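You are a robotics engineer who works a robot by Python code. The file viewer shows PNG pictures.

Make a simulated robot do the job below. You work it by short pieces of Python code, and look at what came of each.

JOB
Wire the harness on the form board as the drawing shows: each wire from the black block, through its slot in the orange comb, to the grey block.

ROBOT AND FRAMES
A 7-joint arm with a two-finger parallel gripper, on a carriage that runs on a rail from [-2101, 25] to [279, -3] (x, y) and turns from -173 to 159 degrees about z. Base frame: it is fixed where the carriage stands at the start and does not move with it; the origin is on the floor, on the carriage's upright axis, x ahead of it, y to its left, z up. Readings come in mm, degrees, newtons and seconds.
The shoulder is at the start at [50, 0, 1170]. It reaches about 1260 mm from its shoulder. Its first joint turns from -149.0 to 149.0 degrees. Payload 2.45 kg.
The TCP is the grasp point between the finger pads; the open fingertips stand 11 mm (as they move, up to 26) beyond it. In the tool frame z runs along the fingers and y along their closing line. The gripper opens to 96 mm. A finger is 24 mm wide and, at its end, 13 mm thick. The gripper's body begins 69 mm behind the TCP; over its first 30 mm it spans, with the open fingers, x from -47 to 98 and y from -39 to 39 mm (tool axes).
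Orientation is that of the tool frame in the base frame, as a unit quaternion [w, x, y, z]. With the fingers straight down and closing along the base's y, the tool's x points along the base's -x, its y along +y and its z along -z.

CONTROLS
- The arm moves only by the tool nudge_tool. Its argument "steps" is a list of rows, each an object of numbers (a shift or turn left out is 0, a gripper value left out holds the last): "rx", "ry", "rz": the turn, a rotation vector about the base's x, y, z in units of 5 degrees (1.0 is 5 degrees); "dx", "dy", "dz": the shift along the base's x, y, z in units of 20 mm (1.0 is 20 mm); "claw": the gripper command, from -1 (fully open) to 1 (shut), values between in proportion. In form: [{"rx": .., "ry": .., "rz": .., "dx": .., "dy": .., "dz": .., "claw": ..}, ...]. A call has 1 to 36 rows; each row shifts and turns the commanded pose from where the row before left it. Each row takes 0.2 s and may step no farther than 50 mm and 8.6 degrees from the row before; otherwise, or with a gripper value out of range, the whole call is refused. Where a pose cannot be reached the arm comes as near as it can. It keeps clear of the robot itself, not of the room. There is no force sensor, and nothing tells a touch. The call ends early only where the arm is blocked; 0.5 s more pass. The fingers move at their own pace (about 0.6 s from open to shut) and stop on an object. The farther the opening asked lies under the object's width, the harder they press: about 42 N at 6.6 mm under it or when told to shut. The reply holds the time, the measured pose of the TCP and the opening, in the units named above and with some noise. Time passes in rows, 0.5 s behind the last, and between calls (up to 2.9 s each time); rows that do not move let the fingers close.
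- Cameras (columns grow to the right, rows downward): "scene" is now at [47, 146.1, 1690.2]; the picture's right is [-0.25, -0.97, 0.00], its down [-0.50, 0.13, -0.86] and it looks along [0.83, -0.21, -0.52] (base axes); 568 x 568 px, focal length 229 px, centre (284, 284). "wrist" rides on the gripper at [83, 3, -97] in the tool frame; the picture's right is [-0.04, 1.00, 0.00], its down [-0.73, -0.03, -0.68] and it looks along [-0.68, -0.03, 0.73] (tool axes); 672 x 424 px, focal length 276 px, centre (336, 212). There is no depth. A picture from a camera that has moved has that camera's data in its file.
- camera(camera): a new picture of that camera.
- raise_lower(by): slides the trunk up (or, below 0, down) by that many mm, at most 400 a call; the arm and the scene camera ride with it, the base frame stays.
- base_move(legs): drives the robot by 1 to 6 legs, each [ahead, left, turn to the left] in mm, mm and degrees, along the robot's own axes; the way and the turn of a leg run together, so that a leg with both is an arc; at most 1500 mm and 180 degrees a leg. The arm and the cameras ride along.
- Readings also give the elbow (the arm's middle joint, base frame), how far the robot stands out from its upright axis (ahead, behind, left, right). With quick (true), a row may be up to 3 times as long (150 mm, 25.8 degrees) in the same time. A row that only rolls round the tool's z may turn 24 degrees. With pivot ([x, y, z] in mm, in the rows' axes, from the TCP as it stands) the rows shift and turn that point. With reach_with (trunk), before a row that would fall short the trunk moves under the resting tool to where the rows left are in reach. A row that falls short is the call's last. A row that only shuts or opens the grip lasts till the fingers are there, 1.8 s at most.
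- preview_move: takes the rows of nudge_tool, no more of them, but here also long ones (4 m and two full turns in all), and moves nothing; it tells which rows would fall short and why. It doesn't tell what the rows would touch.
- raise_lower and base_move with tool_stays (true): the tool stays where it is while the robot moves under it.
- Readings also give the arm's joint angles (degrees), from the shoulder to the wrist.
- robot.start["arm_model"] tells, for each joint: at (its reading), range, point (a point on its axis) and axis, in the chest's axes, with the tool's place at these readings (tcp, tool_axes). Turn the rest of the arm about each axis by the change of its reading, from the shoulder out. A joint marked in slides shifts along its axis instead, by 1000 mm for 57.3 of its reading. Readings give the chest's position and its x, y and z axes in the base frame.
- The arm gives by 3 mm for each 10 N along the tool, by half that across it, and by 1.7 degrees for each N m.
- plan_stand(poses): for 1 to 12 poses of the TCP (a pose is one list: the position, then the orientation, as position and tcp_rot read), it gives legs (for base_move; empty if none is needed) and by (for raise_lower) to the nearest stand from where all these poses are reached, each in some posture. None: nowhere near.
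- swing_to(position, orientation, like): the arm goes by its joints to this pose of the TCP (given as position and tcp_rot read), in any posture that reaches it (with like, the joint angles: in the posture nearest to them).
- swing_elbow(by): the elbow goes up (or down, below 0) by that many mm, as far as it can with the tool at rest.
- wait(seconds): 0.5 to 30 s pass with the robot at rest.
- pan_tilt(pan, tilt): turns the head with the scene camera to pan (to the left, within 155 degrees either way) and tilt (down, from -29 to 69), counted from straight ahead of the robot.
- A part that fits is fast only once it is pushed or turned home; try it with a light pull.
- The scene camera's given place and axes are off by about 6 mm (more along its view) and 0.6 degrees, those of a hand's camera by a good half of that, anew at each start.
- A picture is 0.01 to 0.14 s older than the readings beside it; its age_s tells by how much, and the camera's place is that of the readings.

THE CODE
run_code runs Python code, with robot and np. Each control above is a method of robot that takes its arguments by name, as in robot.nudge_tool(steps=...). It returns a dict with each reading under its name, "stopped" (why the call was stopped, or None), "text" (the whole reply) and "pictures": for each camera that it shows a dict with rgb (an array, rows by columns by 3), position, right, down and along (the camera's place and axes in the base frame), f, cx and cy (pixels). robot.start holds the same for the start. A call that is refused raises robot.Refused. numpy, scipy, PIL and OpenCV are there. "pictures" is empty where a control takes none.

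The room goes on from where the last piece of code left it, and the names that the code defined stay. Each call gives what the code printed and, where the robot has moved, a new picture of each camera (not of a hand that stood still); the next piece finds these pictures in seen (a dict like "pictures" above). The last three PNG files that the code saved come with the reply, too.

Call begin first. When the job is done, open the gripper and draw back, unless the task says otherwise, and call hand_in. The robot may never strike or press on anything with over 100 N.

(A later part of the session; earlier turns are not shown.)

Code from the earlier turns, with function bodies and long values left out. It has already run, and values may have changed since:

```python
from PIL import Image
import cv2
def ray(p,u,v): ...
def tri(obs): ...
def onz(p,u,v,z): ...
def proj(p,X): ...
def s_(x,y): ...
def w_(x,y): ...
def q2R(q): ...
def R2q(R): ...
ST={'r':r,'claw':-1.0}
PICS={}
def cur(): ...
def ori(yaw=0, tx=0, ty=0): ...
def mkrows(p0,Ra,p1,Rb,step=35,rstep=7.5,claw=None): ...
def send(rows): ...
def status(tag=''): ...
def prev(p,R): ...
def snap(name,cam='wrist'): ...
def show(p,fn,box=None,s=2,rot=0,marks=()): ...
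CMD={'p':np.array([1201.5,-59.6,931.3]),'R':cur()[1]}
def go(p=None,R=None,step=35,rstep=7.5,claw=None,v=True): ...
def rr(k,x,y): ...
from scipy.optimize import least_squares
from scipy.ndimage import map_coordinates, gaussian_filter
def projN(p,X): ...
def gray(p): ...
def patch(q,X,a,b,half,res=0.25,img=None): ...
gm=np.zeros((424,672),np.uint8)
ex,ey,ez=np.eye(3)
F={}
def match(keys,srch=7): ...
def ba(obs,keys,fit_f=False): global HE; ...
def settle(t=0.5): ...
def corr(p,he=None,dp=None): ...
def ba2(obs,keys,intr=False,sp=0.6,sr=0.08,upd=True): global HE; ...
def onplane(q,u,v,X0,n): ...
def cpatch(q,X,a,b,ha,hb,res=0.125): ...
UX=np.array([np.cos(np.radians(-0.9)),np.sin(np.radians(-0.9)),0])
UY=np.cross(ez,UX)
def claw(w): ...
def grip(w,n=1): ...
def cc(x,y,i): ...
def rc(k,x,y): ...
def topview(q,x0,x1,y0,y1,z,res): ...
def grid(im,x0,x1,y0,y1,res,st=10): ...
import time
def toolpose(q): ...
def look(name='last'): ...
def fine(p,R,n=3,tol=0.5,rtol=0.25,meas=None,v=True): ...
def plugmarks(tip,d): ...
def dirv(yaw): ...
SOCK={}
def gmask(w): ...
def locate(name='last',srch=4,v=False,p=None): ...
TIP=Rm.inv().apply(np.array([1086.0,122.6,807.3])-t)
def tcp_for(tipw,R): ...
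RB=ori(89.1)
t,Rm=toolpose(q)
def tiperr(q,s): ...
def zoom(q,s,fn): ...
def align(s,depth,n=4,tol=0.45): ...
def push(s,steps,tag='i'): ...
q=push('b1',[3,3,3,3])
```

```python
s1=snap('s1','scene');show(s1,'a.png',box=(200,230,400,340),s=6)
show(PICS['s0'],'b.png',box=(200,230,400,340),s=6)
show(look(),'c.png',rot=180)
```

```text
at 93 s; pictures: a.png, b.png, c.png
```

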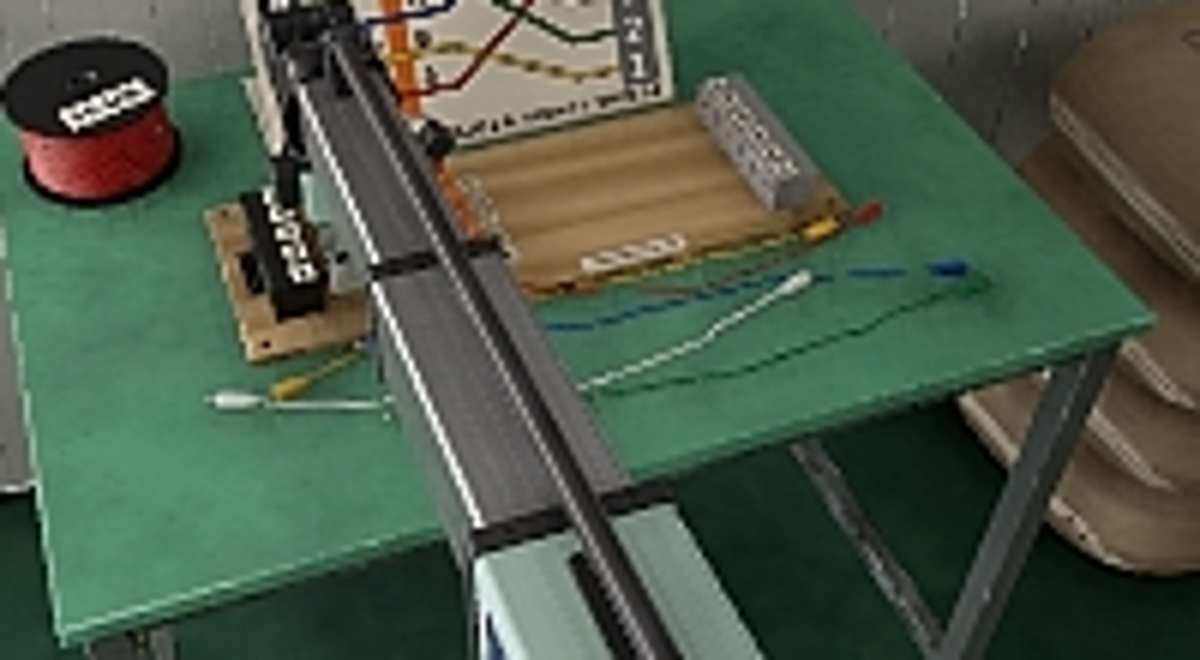

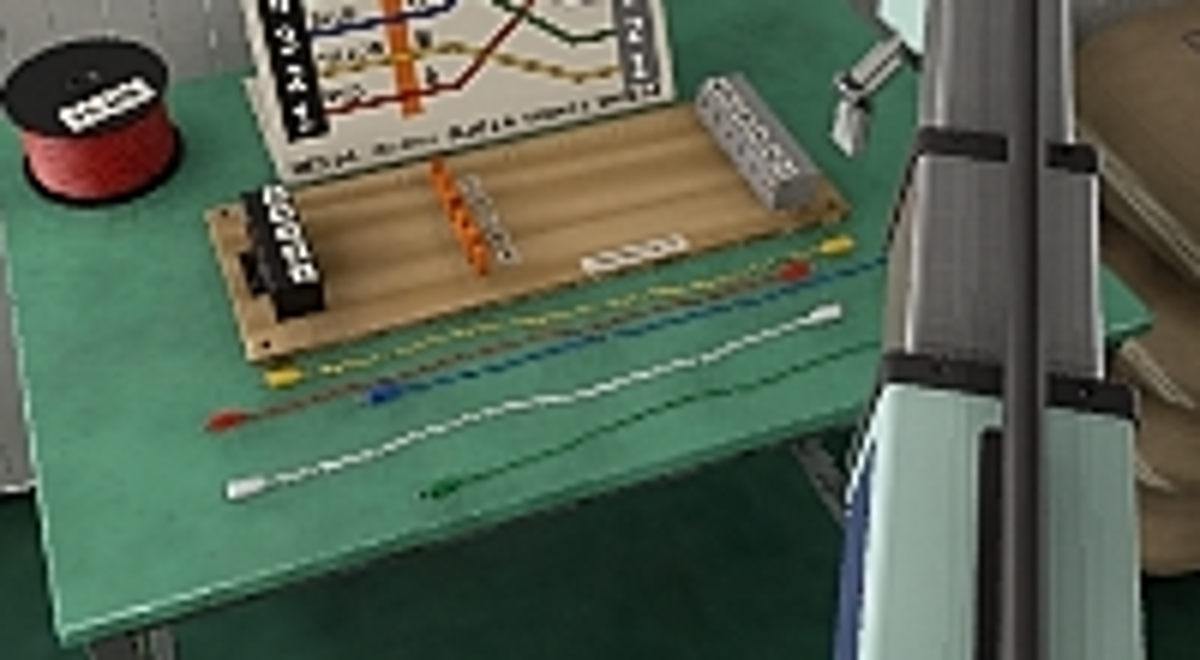

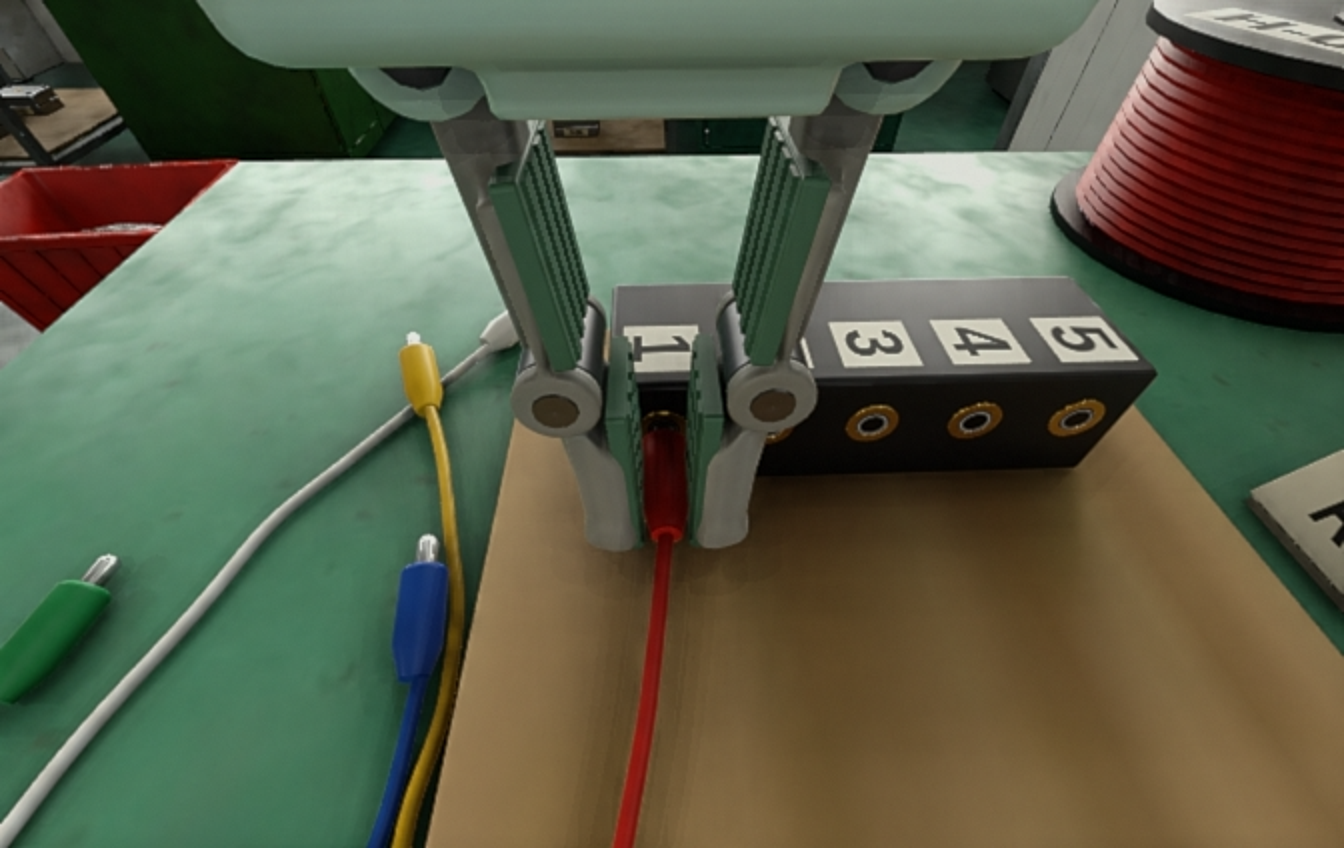

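```python
q=push('b1',[2.5,2.5,2])
show(q,'b.png',rot=180)
```

```text
step 2.5 tip [0.09, 6.69, -0.05] lag 3.49 rerr [-0.55, -0.33, 0.08] w 12.0
  step 2.5 tip [0.19, 8.8, -0.07] lag 3.89 rerr [-0.53, -0.29, 0.11] w 12.0
  step 2 tip [0.16, 8.76, -0.04] lag 5.91 rerr [-0.58, -0.32, 0.06] w 12.0
at 99 s; pictures: scene, wrist, a.png, b.png
```

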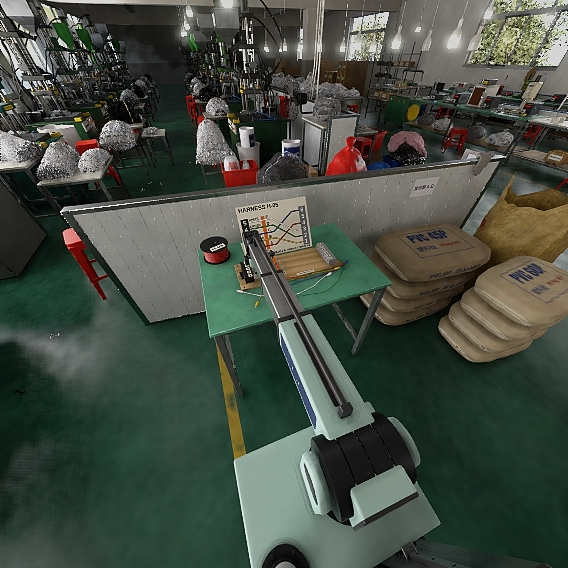

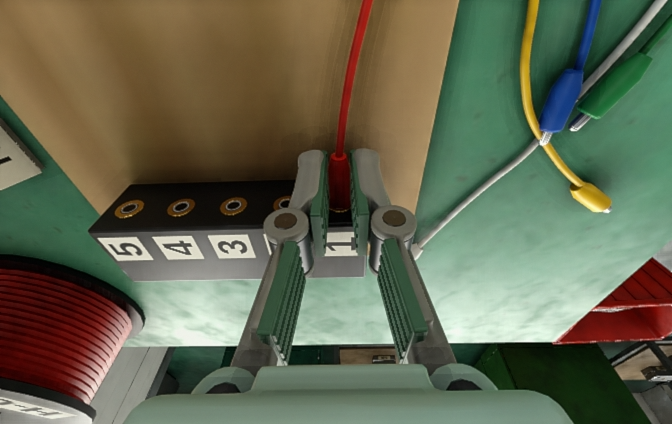

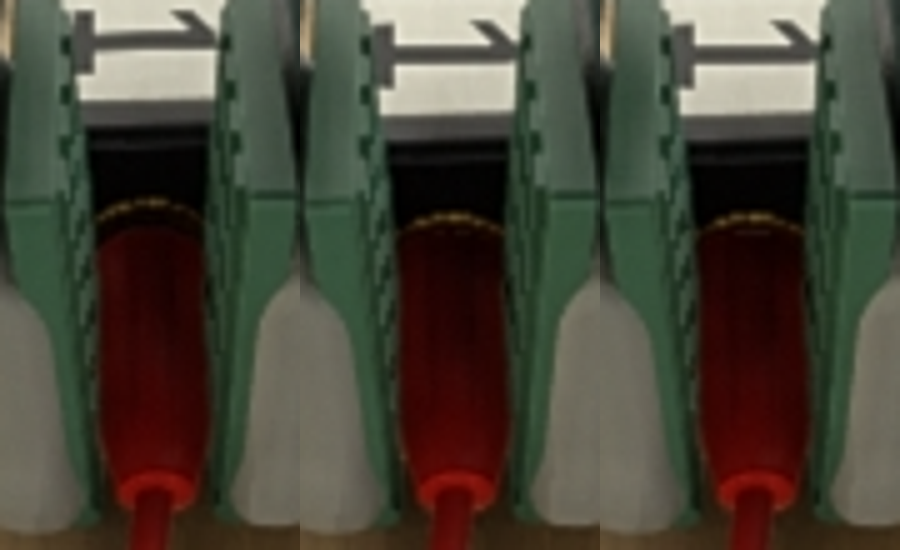

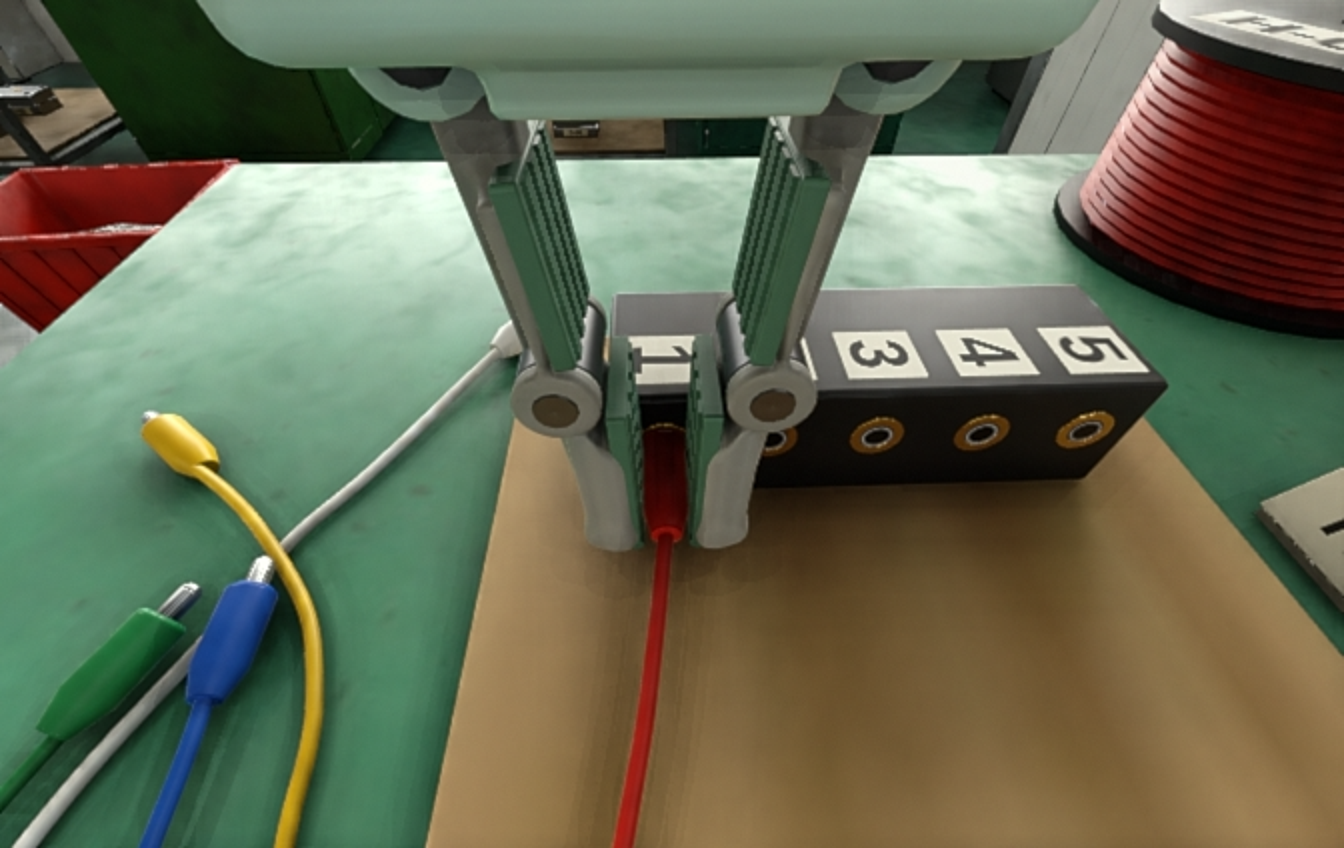

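```python
go(CMD['p']-UY*7.0,step=4,v=False);q=locate();print('after pull',tiperr(q,'b1'),(CMD['p']-toolpose(q)[0])@UY)
grip(18)
q=locate();zoom(q,'b1','a.png')
go(CMD['p']+[0,0,40],step=20,v=False)
go([1100,-130,1000],ori(90,-20),step=45)
q=look('o1');show(q,'b.png',rot=180)
settle(1.5)
q=look('o2');show(q,'c.png',rot=180)
```

```text
after pull [-0.1  8.6  0.1] -0.8243714642533934
grip 18.0
t 105.9 pos [1097.5 -129.  1004.5] err [-2.5  1.   4.5] rerr [-0.2, -0.16, 0.03] w 18.0 J [3.8, 92.7, 8.5, 9.6, -20.1, -91.2, -94.3]
at 108 s; pictures: scene, wrist, a.png, b.png, c.png
```

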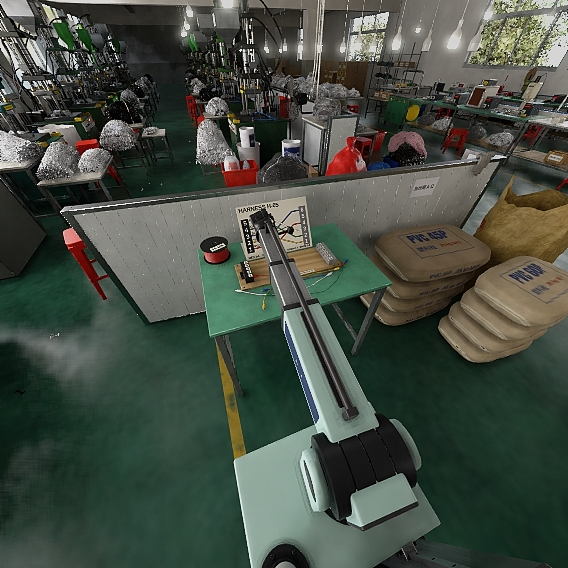

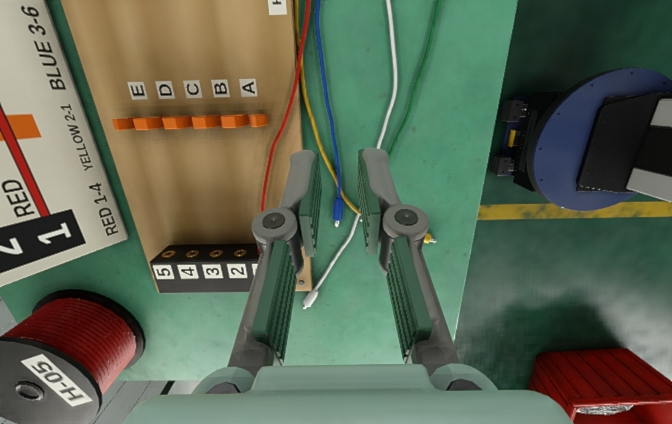

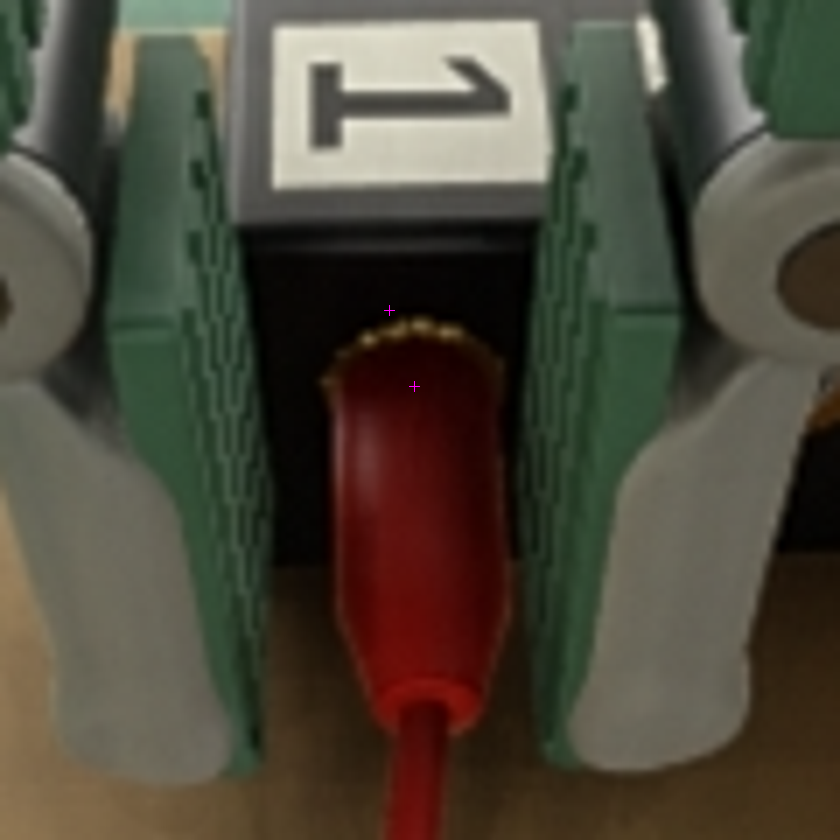

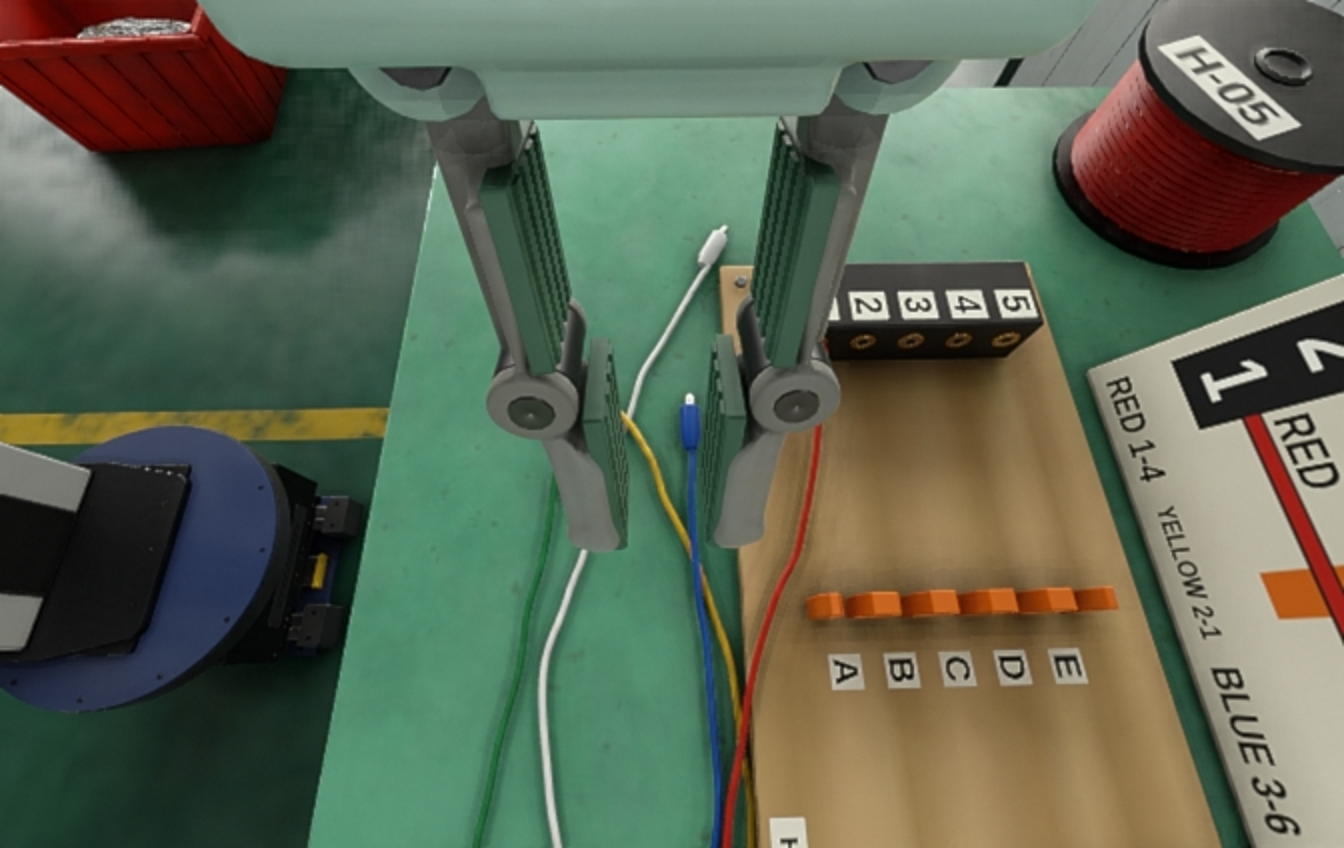

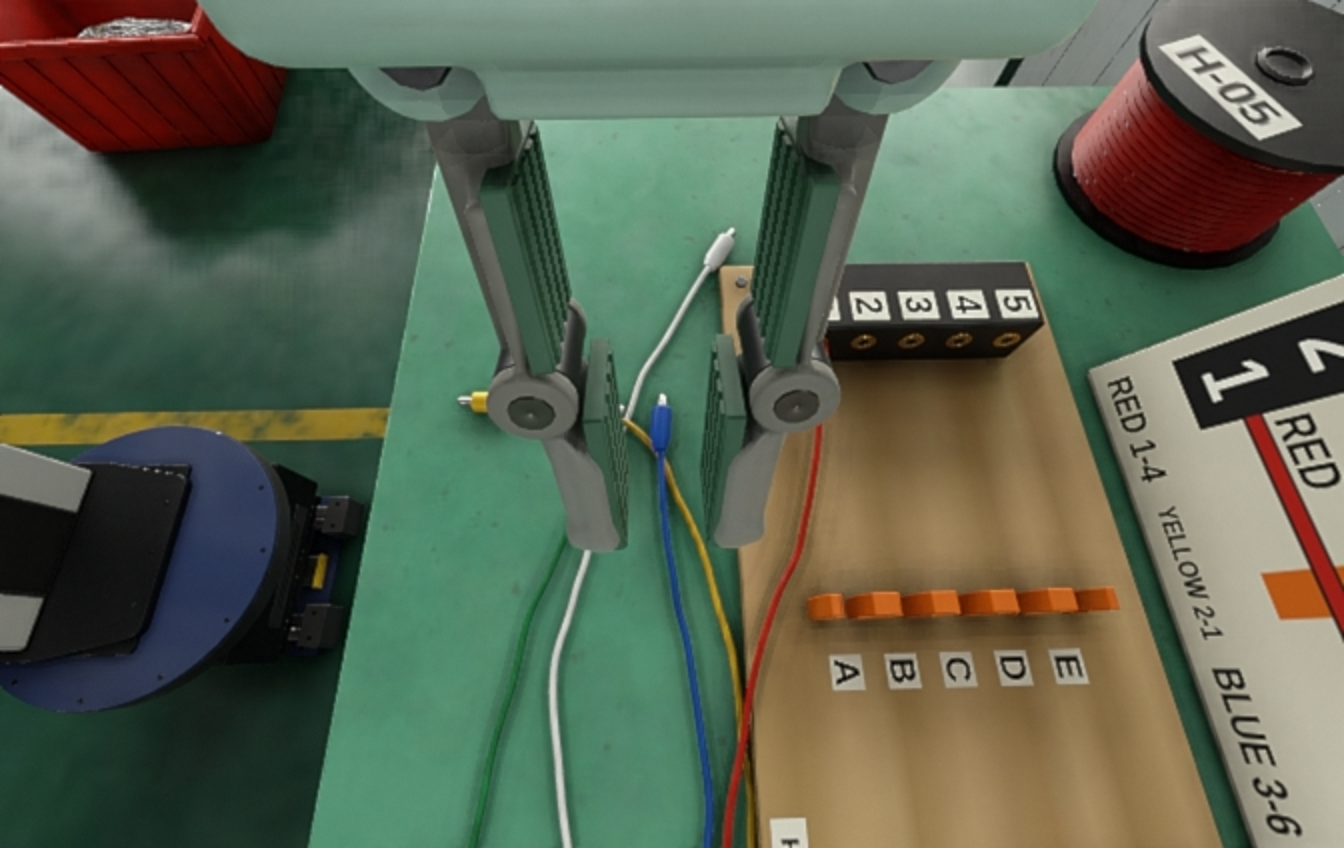

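```python
PICS['s2']=seen['scene'];PICS['o3']=seen['wrist']
show(seen['scene'],'a.png',box=(200,230,400,340),s=6)
B=(920,1240,-260,160)
ims=[grid(topview(corr(PICS[k]),*B,807,1/3),*B,1/3,20) for k in ('o2',)]
Image.fromarray(np.vstack(ims)).save('b.png')
B=(920,1140,-680,160)
Image.fromarray(np.vstack([grid(topview(corr(PICS[k]),*B,807,0.6),*B,0.6,40) for k in ('w0','w7','w13')])).save('c.png')
```

```text
at 108 s; pictures: a.png, b.png, c.png
```

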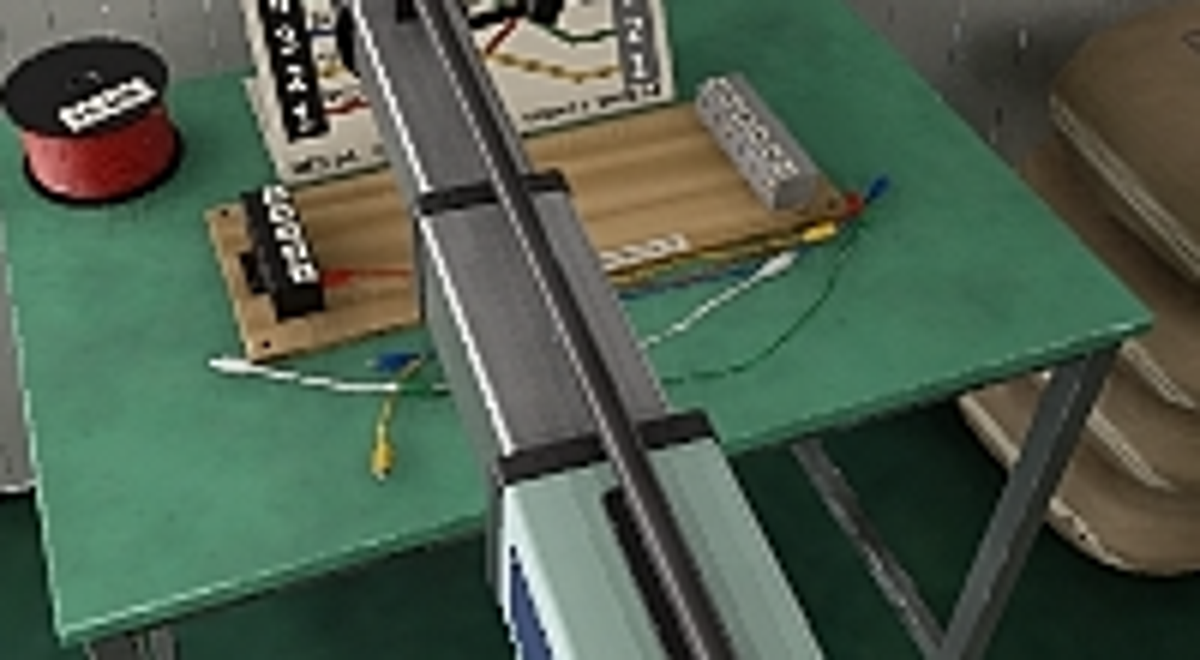

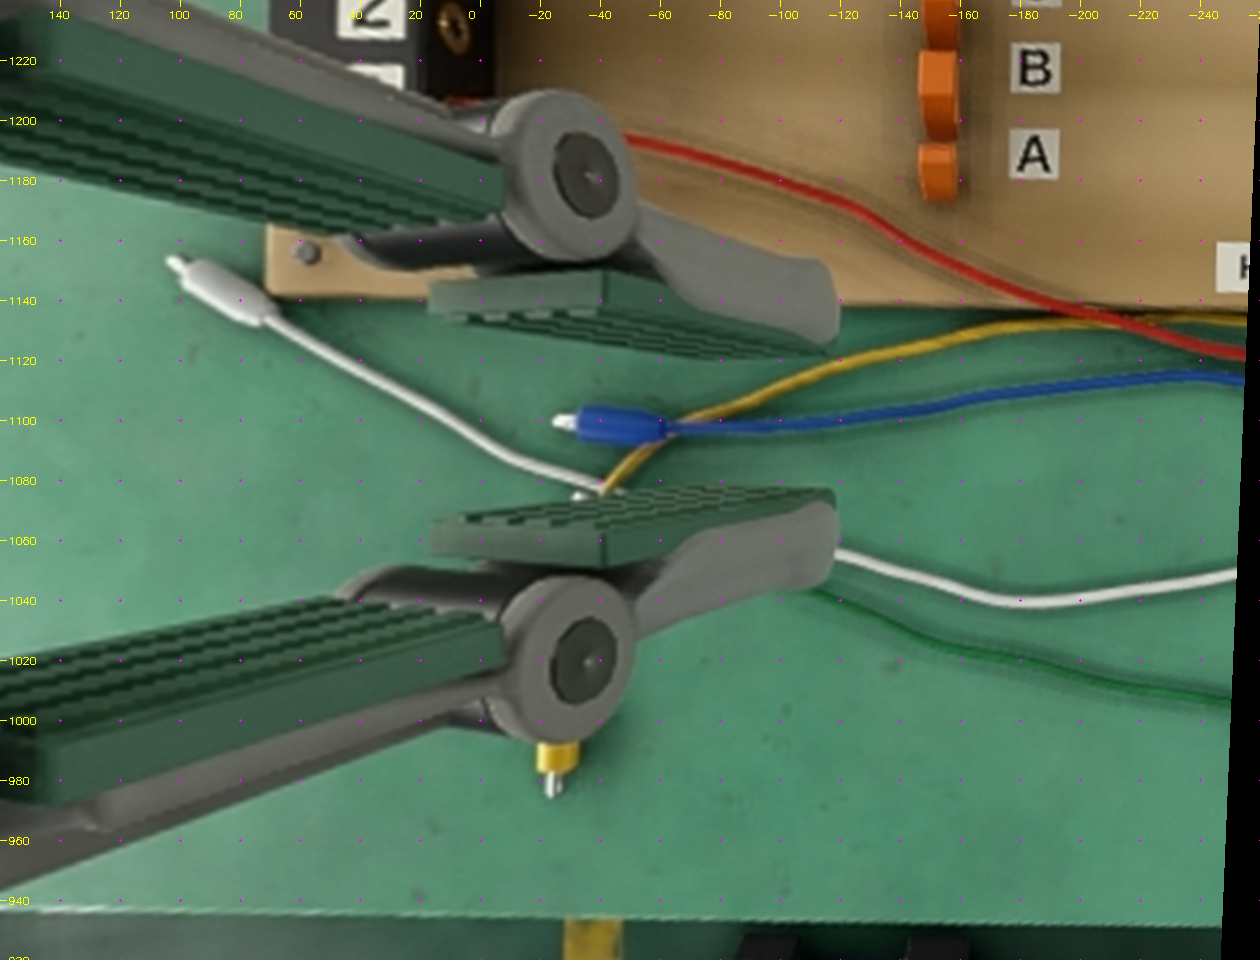

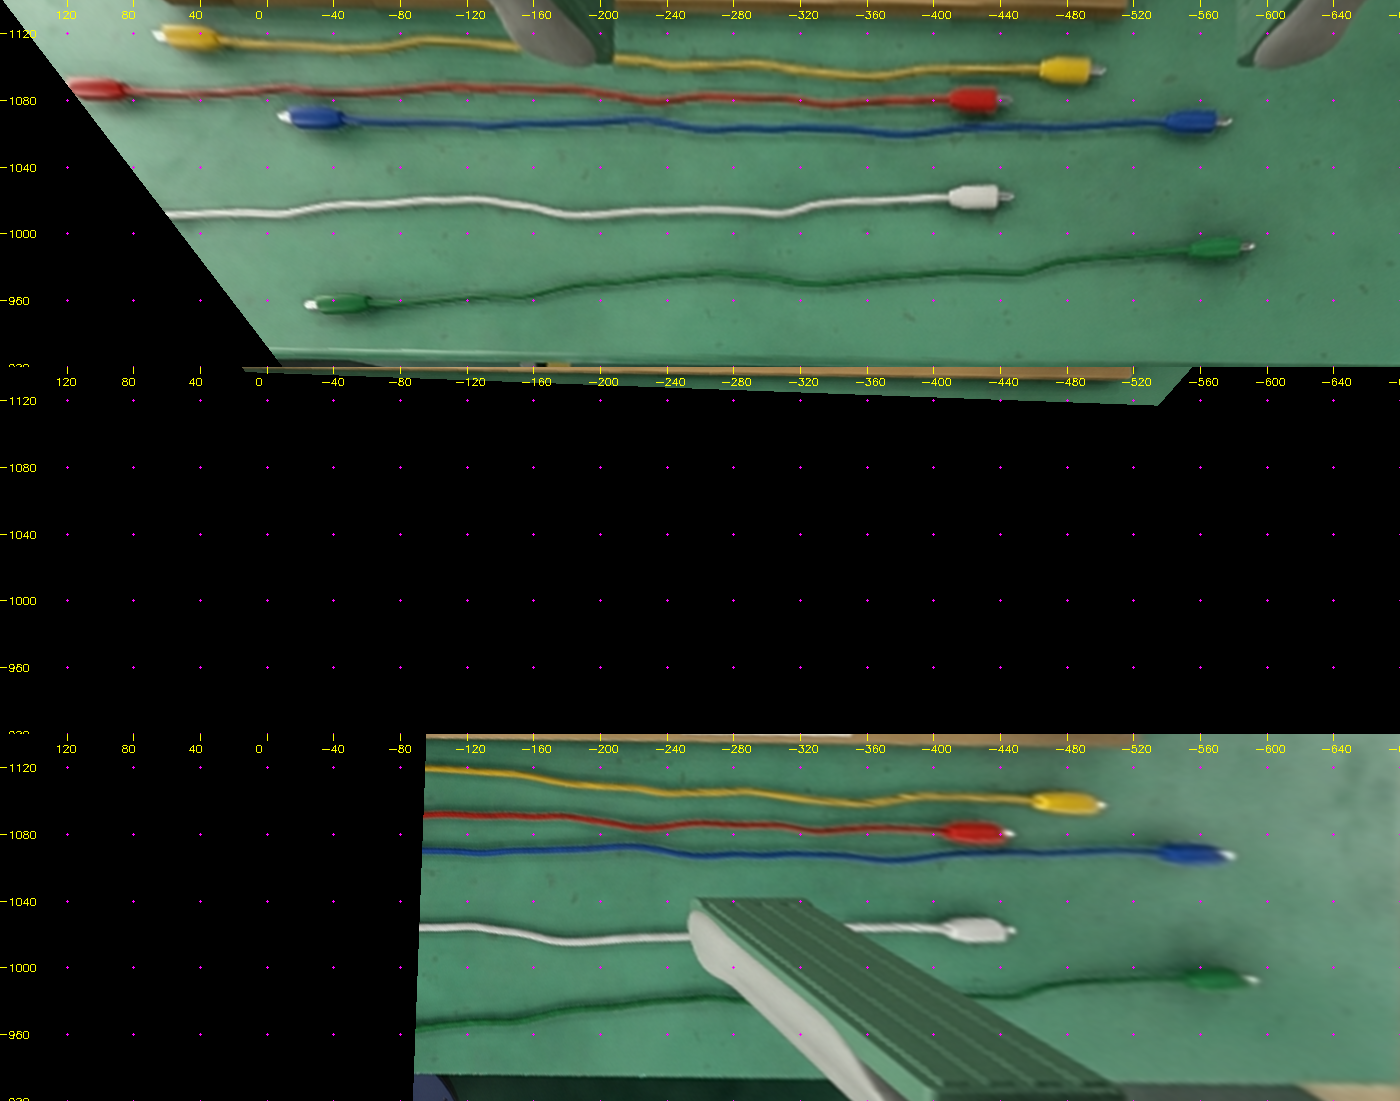

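```python
def cmask(im,c):
    R,G,B=[im[...,i].astype(np.float32)+1 for i in range(3)]
    if c=='red': m=(R>1.9*G)&(R>1.9*B)&(R>35)&(G<1.5*B+10)
    if c=='yellow': m=(R>70)&(B<0.48*G)&(G>0.66*R)&(R>G)
    if c=='blue': m=(B>1.35*G)&(B>1.6*R)&(B>35)
    if c=='green': m=(G>2.15*R)&(G>1.5*B)&(G>30)
    if c=='white': m=(np.minimum(np.minimum(R,G),B)>0.84*np.maximum(np.maximum(R,G),B))&(G>105)
    return m
def topmap(q,cx,cy,z,half,res,w):
    g=np.arange(-half,half+1e-6,res);Xg,Yg=np.meshgrid(cx+g,cy+g,indexing='xy')  # col=x,row=y
    P=np.stack([Xg,Yg,np.full_like(Xg,z)],-1);uv=projN(q,P).astype(np.float32)
    im=cv2.remap(q['rgb'],uv[...,0]-0.5,uv[...,1]-0.5,cv2.INTER_LINEAR)
    m=gmask(w).copy()
    if w<14: m[0:225,331:349]=0
    vis=cv2.remap((1-m).astype(np.uint8),uv[...,0]-0.5,uv[...,1]-0.5,cv2.INTER_NEAREST,borderValue=0)
    vis=vis*(((P-q['position'])@q['along'])>10)
    return im,vis.astype(np.float32),g
_a=np.linspace(0,2*np.pi,16,endpoint=False)
def tmpl(th,k,res):
    # origin: body front face centre; pin points along th
    n=int(46/res);d=np.array([np.cos(th),np.sin(th)]);s=np.array([-d[1],d[0]])
    def hull(rings):
        pts=np.vstack([x*d+np.outer(r*np.cos(_a),s)+np.outer(r*np.sin(_a),k) for x,r in rings])
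        im=np.zeros((2*n+1,2*n+1),np.uint8)
        cv2.fillConvexPoly(im,cv2.convexHull(np.round((pts/res+n)*16).astype(np.int32)),1,shift=4);return im
    e=0.5*res
    body=hull([(0-e,5.3-e),(-1,6-e),(-20,6-e),(-28+e,3.6-e)]);wire=hull([(-28,1.8),(-38,1.6)])
    out=hull([(4,9),(-20,9),(-36,7)])
    T=-out.astype(np.float32)*0.8;T[wire>0]=1.0;T[body>0]=1
    return T,body.sum()+wire.sum()
def detect(q,c,guess,z=807.3,half=70,w=None,th0=None,dth=180):
    w=ST['r']['grip_width'] if w is None else w
    def stage(cx,cy,half,res,ths,srch):
        im,vis,g=topmap(q,cx,cy,z,half,res,w);M=(cmask(im,c)*2.-1).astype(np.float32)*vis
        k=(np.array([cx,cy])-q['position'][:2])/(q['position'][2]-z);best=(-1e9,)
        M1=cmask(im,c).astype(np.float32)*vis;lim=np.abs(g)>srch
        for th in ths:
            T,n=tmpl(np.radians(th),k,res)
            S=(cv2.filter2D(M1,-1,T,borderType=cv2.BORDER_CONSTANT)+0.3*cv2.filter2D(1-vis,-1,np.maximum(T,0),borderType=cv2.BORDER_CONSTANT))/n
            S[lim,:]=-9;S[:,lim]=-9
            i,j=np.unravel_index(S.argmax(),S.shape)
            if S[i,j]>best[0]: best=(float(S[i,j]),cx+g[j],cy+g[i],th)
        return best
    ths=np.arange(0,360,10) if th0 is None else th0+np.arange(-dth,dth+1,8)
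    b=stage(guess[0],guess[1],half+35,1.0,ths,half)
    b=stage(b[1],b[2],48,0.4,b[3]+np.arange(-10,10.1,2),4)
    th=(b[3]+180)%360-180
    return dict(s=round(b[0],2),f=np.array([b[1],b[2],z]),th=float(th),d=np.array([np.cos(np.radians(th)),np.sin(np.radians(th)),0]))
def dmarks(D): return plugmarks(D['f']+9*D['d'],D['d'])
t0=time.time()
for k,c,g,w in [('p3','red',(1085,100),96),('p1','red',(1085,100),96),('p3','blue',(1060,-20),96),('p1','yellow',(1100,40),96),('p1','green',(960,-40),96),('p1','white',(1010,100),96),('r_pre','red',(1085,100),26),('r_held','red',(1085,100),12),('o2','white',(1140,90),18),('o2','blue',(1100,-30),18),('w11','white',(1020,-430),96),('w21','green',(960,-40),96)]:
    D=detect(corr(PICS[k]),c,g,w=w,half=40);print(k,c,D['s'],D['f'],D['th'])
print(time.time()-t0)
```

```text
p3 red 0.9 [1085.8  112.2  807.3] 88.0
p1 red 0.69 [1084.4  110.6  807.3] 90.0
p3 blue 0.92 [1069.2  -17.2  807.3] 88.0
p1 yellow 0.89 [1116.8   55.6  807.3] 86.0
p1 green 0.84 [956.4 -34.2 807.3] 94.0
p1 white 0.8 [1010.6  113.4  807.3] 90.0
r_pre red 0.83 [1086.4  113.   807.3] 88.0
r_held red 0.76 [1087.   112.6  807.3] 86.0
o2 white 0.81 [1149.    94.8  807.3] 58.0
o2 blue 0.9 [1098.2  -34.6  807.3] 88.0
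w11 white 0.87 [1022.6 -437.4  807.3] -92.0
w21 green 0.92 [958.  -34.  807.3] 94.0
17.771106958389282
at 108 s; pictures: none, as the robot has not moved
```

```python
def detect(q,c,guess,z=807.3,half=60,w=None,th0=None,dth=60):
    w=ST['r']['grip_width'] if w is None else w
    res=1.0;H=half+45
    im,vis,g=topmap(q,guess[0],guess[1],z,H,res,w);M=cmask(im,c).astype(np.float32)*vis
    k=(np.array(guess[:2])-q['position'][:2])/(q['position'][2]-z)
    Bl=cv2.GaussianBlur(M,(0,0),4.5);lim=np.abs(g)>half;Bl[lim,:]=0;Bl[:,lim]=0
    def ev(M,U,res,org,cx,cy,ths,offs,sub):
        best=(-9,cx,cy,0)
        for th in ths:
            T,n=tmpl(np.radians(th),k,res);T=T[::sub,::sub];ii,jj=np.nonzero(T);wt=T[ii,jj];n=wt[wt>0].sum()
            nn=int(46/res);d=np.array([np.cos(np.radians(th)),np.sin(np.radians(th))])
            fx,fy=cx+13*d[0],cy+13*d[1]
            j0=int(round((fx-org[0])/res));i0=int(round((fy-org[1])/res))
            oi,oj=[a.ravel() for a in np.meshgrid(offs,offs,indexing='ij')]
            I=np.clip(i0+oi[:,None]+(ii*sub-nn)[None],0,M.shape[0]-1);J=np.clip(j0+oj[:,None]+(jj*sub-nn)[None],0,M.shape[1]-1)
            ix=I*M.shape[1]+J
            S=(M.ravel()[ix]@wt+0.3*(U.ravel()[ix]@np.maximum(wt,0)))/n;b=S.argmax()
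            if S[b]>best[0]: best=(float(S[b]),org[0]+(j0+oj[b])*res-13*d[0],org[1]+(i0+oi[b])*res-13*d[1],th)
        return best
    ths=np.arange(0,360,12) if th0 is None else th0+np.arange(-dth,dth+1,10)
    best=(-9,)
    for rep in range(3 if c=='white' else 1):
        i,j=np.unravel_index(Bl.argmax(),Bl.shape)
        b=ev(M,1-vis,res,(guess[0]-H,guess[1]-H),guess[0]+g[j],guess[1]+g[i],ths,np.arange(-8,9,2),2)
        if b[0]>best[0]:best=b
        cv2.circle(Bl,(int(j),int(i)),14,0,-1)
    b=best;res=0.5
    im,vis,g=topmap(q,b[1],b[2],z,36,res,w);M=cmask(im,c).astype(np.float32)*vis
    b=ev(M,1-vis,res,(b[1]-36,b[2]-36),b[1],b[2],b[3]+np.arange(-8,8.1,2),np.arange(-4,5),2)
    th=(b[3]+180)%360-180;d=np.array([np.cos(np.radians(th)),np.sin(np.radians(th)),0]);ce=np.array([b[1],b[2],z])
    return dict(s=round(b[0],2),c=ce,f=ce+13*d,th=float(th),d=d)
t0=time.time()
for k,c,g,w in [('p3','red',(1085,100),96),('p1','red',(1085,100),96),('p3','blue',(1060,-20),96),('p1','yellow',(1100,40),96),('p1','green',(960,-40),96),('p1','white',(1010,100),96),('r_pre','red',(1085,100),26),('r_held','red',(1085,100),12),('o2','white',(1140,90),18),('o2','blue',(1100,-30),18),('w11','white',(1020,-430),96),('w21','green',(960,-40),96)]:
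    t1=time.time();D=detect(corr(PICS[k]),c,g,w=w,half=40);print(k,c,D['s'],D['f'],D['th'],round(time.time()-t1,3))
def path(wps,step=35,rstep=7.5,quick=False,v=True):
    # wps: list of (p,R,claw or None[,step])
    rows=[];p0,Ra=CMD['p'],CMD['R']
    for wp in wps:
        p=p0 if wp[0] is None else np.array(wp[0],float);R=Ra if wp[1] is None else wp[1]
        cw=wp[2] if len(wp)>2 else None
        rows+=mkrows(p0,Ra,p,R,wp[3] if len(wp)>3 else step,rstep,None if cw is None else claw(cw));p0,Ra=p,R
    for i in range(0,len(rows),36):
        r=robot.nudge_tool(steps=rows[i:i+36],quick=True) if quick else robot.nudge_tool(steps=rows[i:i+36])
        ST['r']=r
        if r['stopped']: print('STOPPED',r['stopped']);break
    CMD['p'],CMD['R']=p0,Ra
    pm,Rm=cur()
    if v or np.abs(pm-p0).max()>8: print('t',r['time_s'],'pos',pm,'err',pm-p0,'rerr',np.round((Rm*Ra.inv()).as_rotvec(degrees=True),1).tolist(),'w',r['grip_width'],'J',r['joint angles'])
    if r['stopped']: raise RuntimeError('stopped: '+r['text'])
    return r
def tv(q,fn,B,res,z=807,st=20,marks=()):
    im=topview(q,*B,z,res)
    X=np.array([[B[1]-(i+.5)*res for i in range(im.shape[0])]]).T
    im=grid(im,*B,res,st)
    for m in marks: cv2.drawMarker(im,(int((B[3]-m[1])/res),int((B[1]-m[0])/res)),(255,0,255),cv2.MARKER_CROSS,10,1)
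    Image.fromarray(im).save(fn)
# comb
print(tri([rc('w4',651,745),rc('w5',666,384),rc('w2',725,661),rc('w21',674,490)]),tri([rc('w4',687,744),rc('w5',687,384),rc('w2',752,661),rc('w21',708,490)]))
X=np.array([1242.3,-157.7,828])
ims=[cpatch(corr(PICS[k]),X+UY*dy,UX,-ez,80,22,0.125) for k,dy in (('w5',0),('w23',0))]
Image.fromarray(np.vstack(ims)).save('a.png')
tv(corr(PICS['w21']),'b.png',(1160,1320,-200,-120),1/6,z=840,st=10)
```

```text
p3 red 0.95 [1086.1  112.6  807.3] 88.0 0.07
p1 red 0.74 [1084.1  111.1  807.3] 90.0 0.053
p3 blue 0.94 [1069.1  -17.4  807.3] 88.0 0.049
p1 yellow 0.94 [1116.6   56.1  807.3] 88.0 0.052
p1 green 0.86 [956.9 -33.9 807.3] 92.0 0.052
p1 white 0.85 [1010.6   88.9  807.3] -90.0 0.104
r_pre red 0.89 [1086.6  113.1  807.3] 88.0 0.054
r_held red 0.81 [1087.1  113.1  807.3] 86.0 0.054
o2 white 0.84 [1149.    94.7  807.3] 58.0 0.112
o2 blue 0.9 [1097.1  -33.9  807.3] 90.0 0.055
w11 white 0.9 [1022.9 -437.6  807.3] -90.0 0.121
w21 green 0.93 [957.9 -33.4 807.3] 94.0 0.057
(array([1223.5, -150.4,  843.2]), [1.2, 0.7, 0.2, 1.6]) (array([1234.1, -150.7,  843.3]), [0.3, 0.2, 0.2, 0.3])
at 108 s; pictures: a.png, b.png
```

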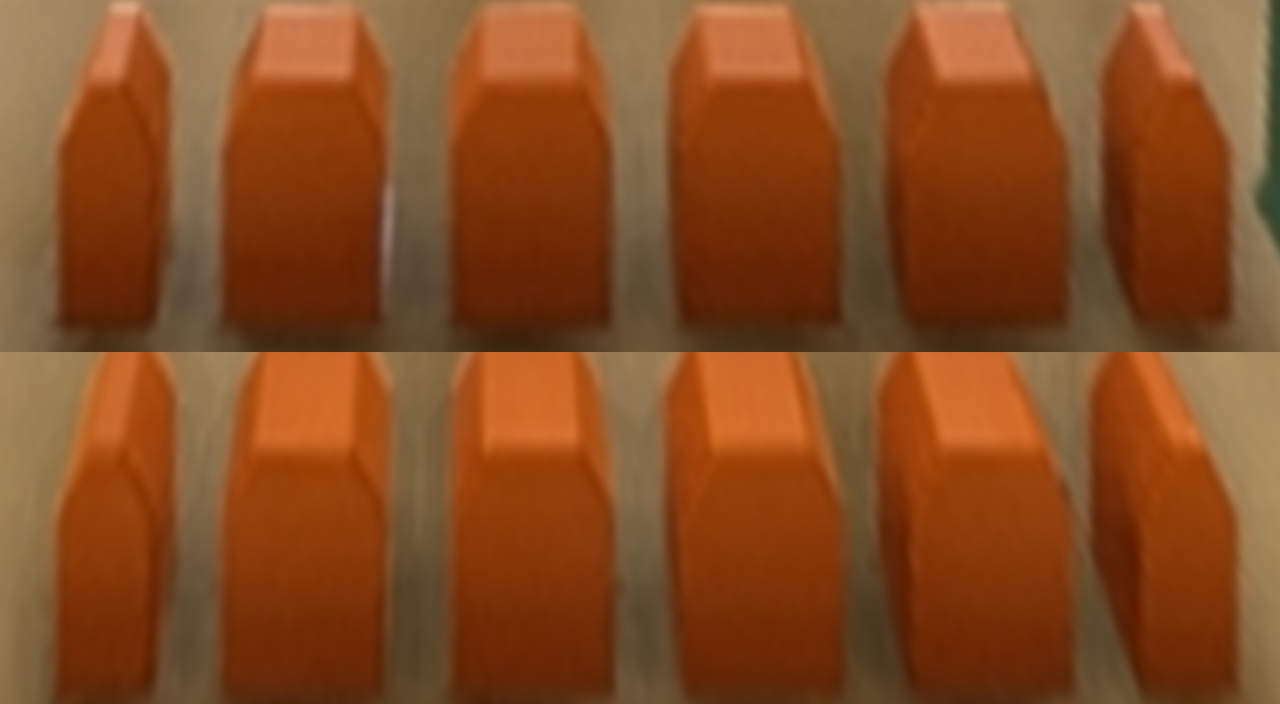

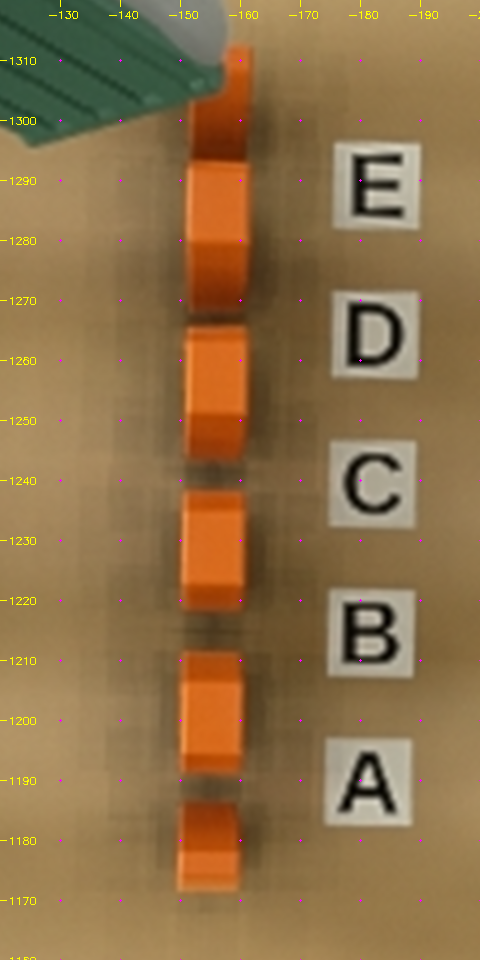

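```python
SLOT={n:np.array([1242.3,-155.7,815.5])+UX*28.6*(i-2) for i,n in enumerate('ABCDE')}
path([([1090,-230,1010],ori(0,0,20),96)],step=80,rstep=20,quick=True)
qa=look('o4')
path([([1110,-470,900],ori(-90,15),96)],step=80,rstep=20,quick=True)
q=look('o5');show(q,'a.png',rot=180)
show(qa,'b.png',rot=180)
```

```text
t 112.8 pos [1088.5 -229.2 1013.4] err [-1.5  0.8  3.4] rerr [0.0, 0.1, 0.0] w 96.1 J [15.1, 93.1, 11.3, 12.3, -5.5, -112.4, -16.3]
t 114.7 pos [1111.2 -471.4  902.1] err [ 1.2 -1.4  2.1] rerr [0.3, 0.2, -0.1] w 96.1 J [33.7, 86.4, 13.5, 14.5, 12.5, -95.2, 56.6]
at 115 s; pictures: scene, wrist, a.png, b.png
```

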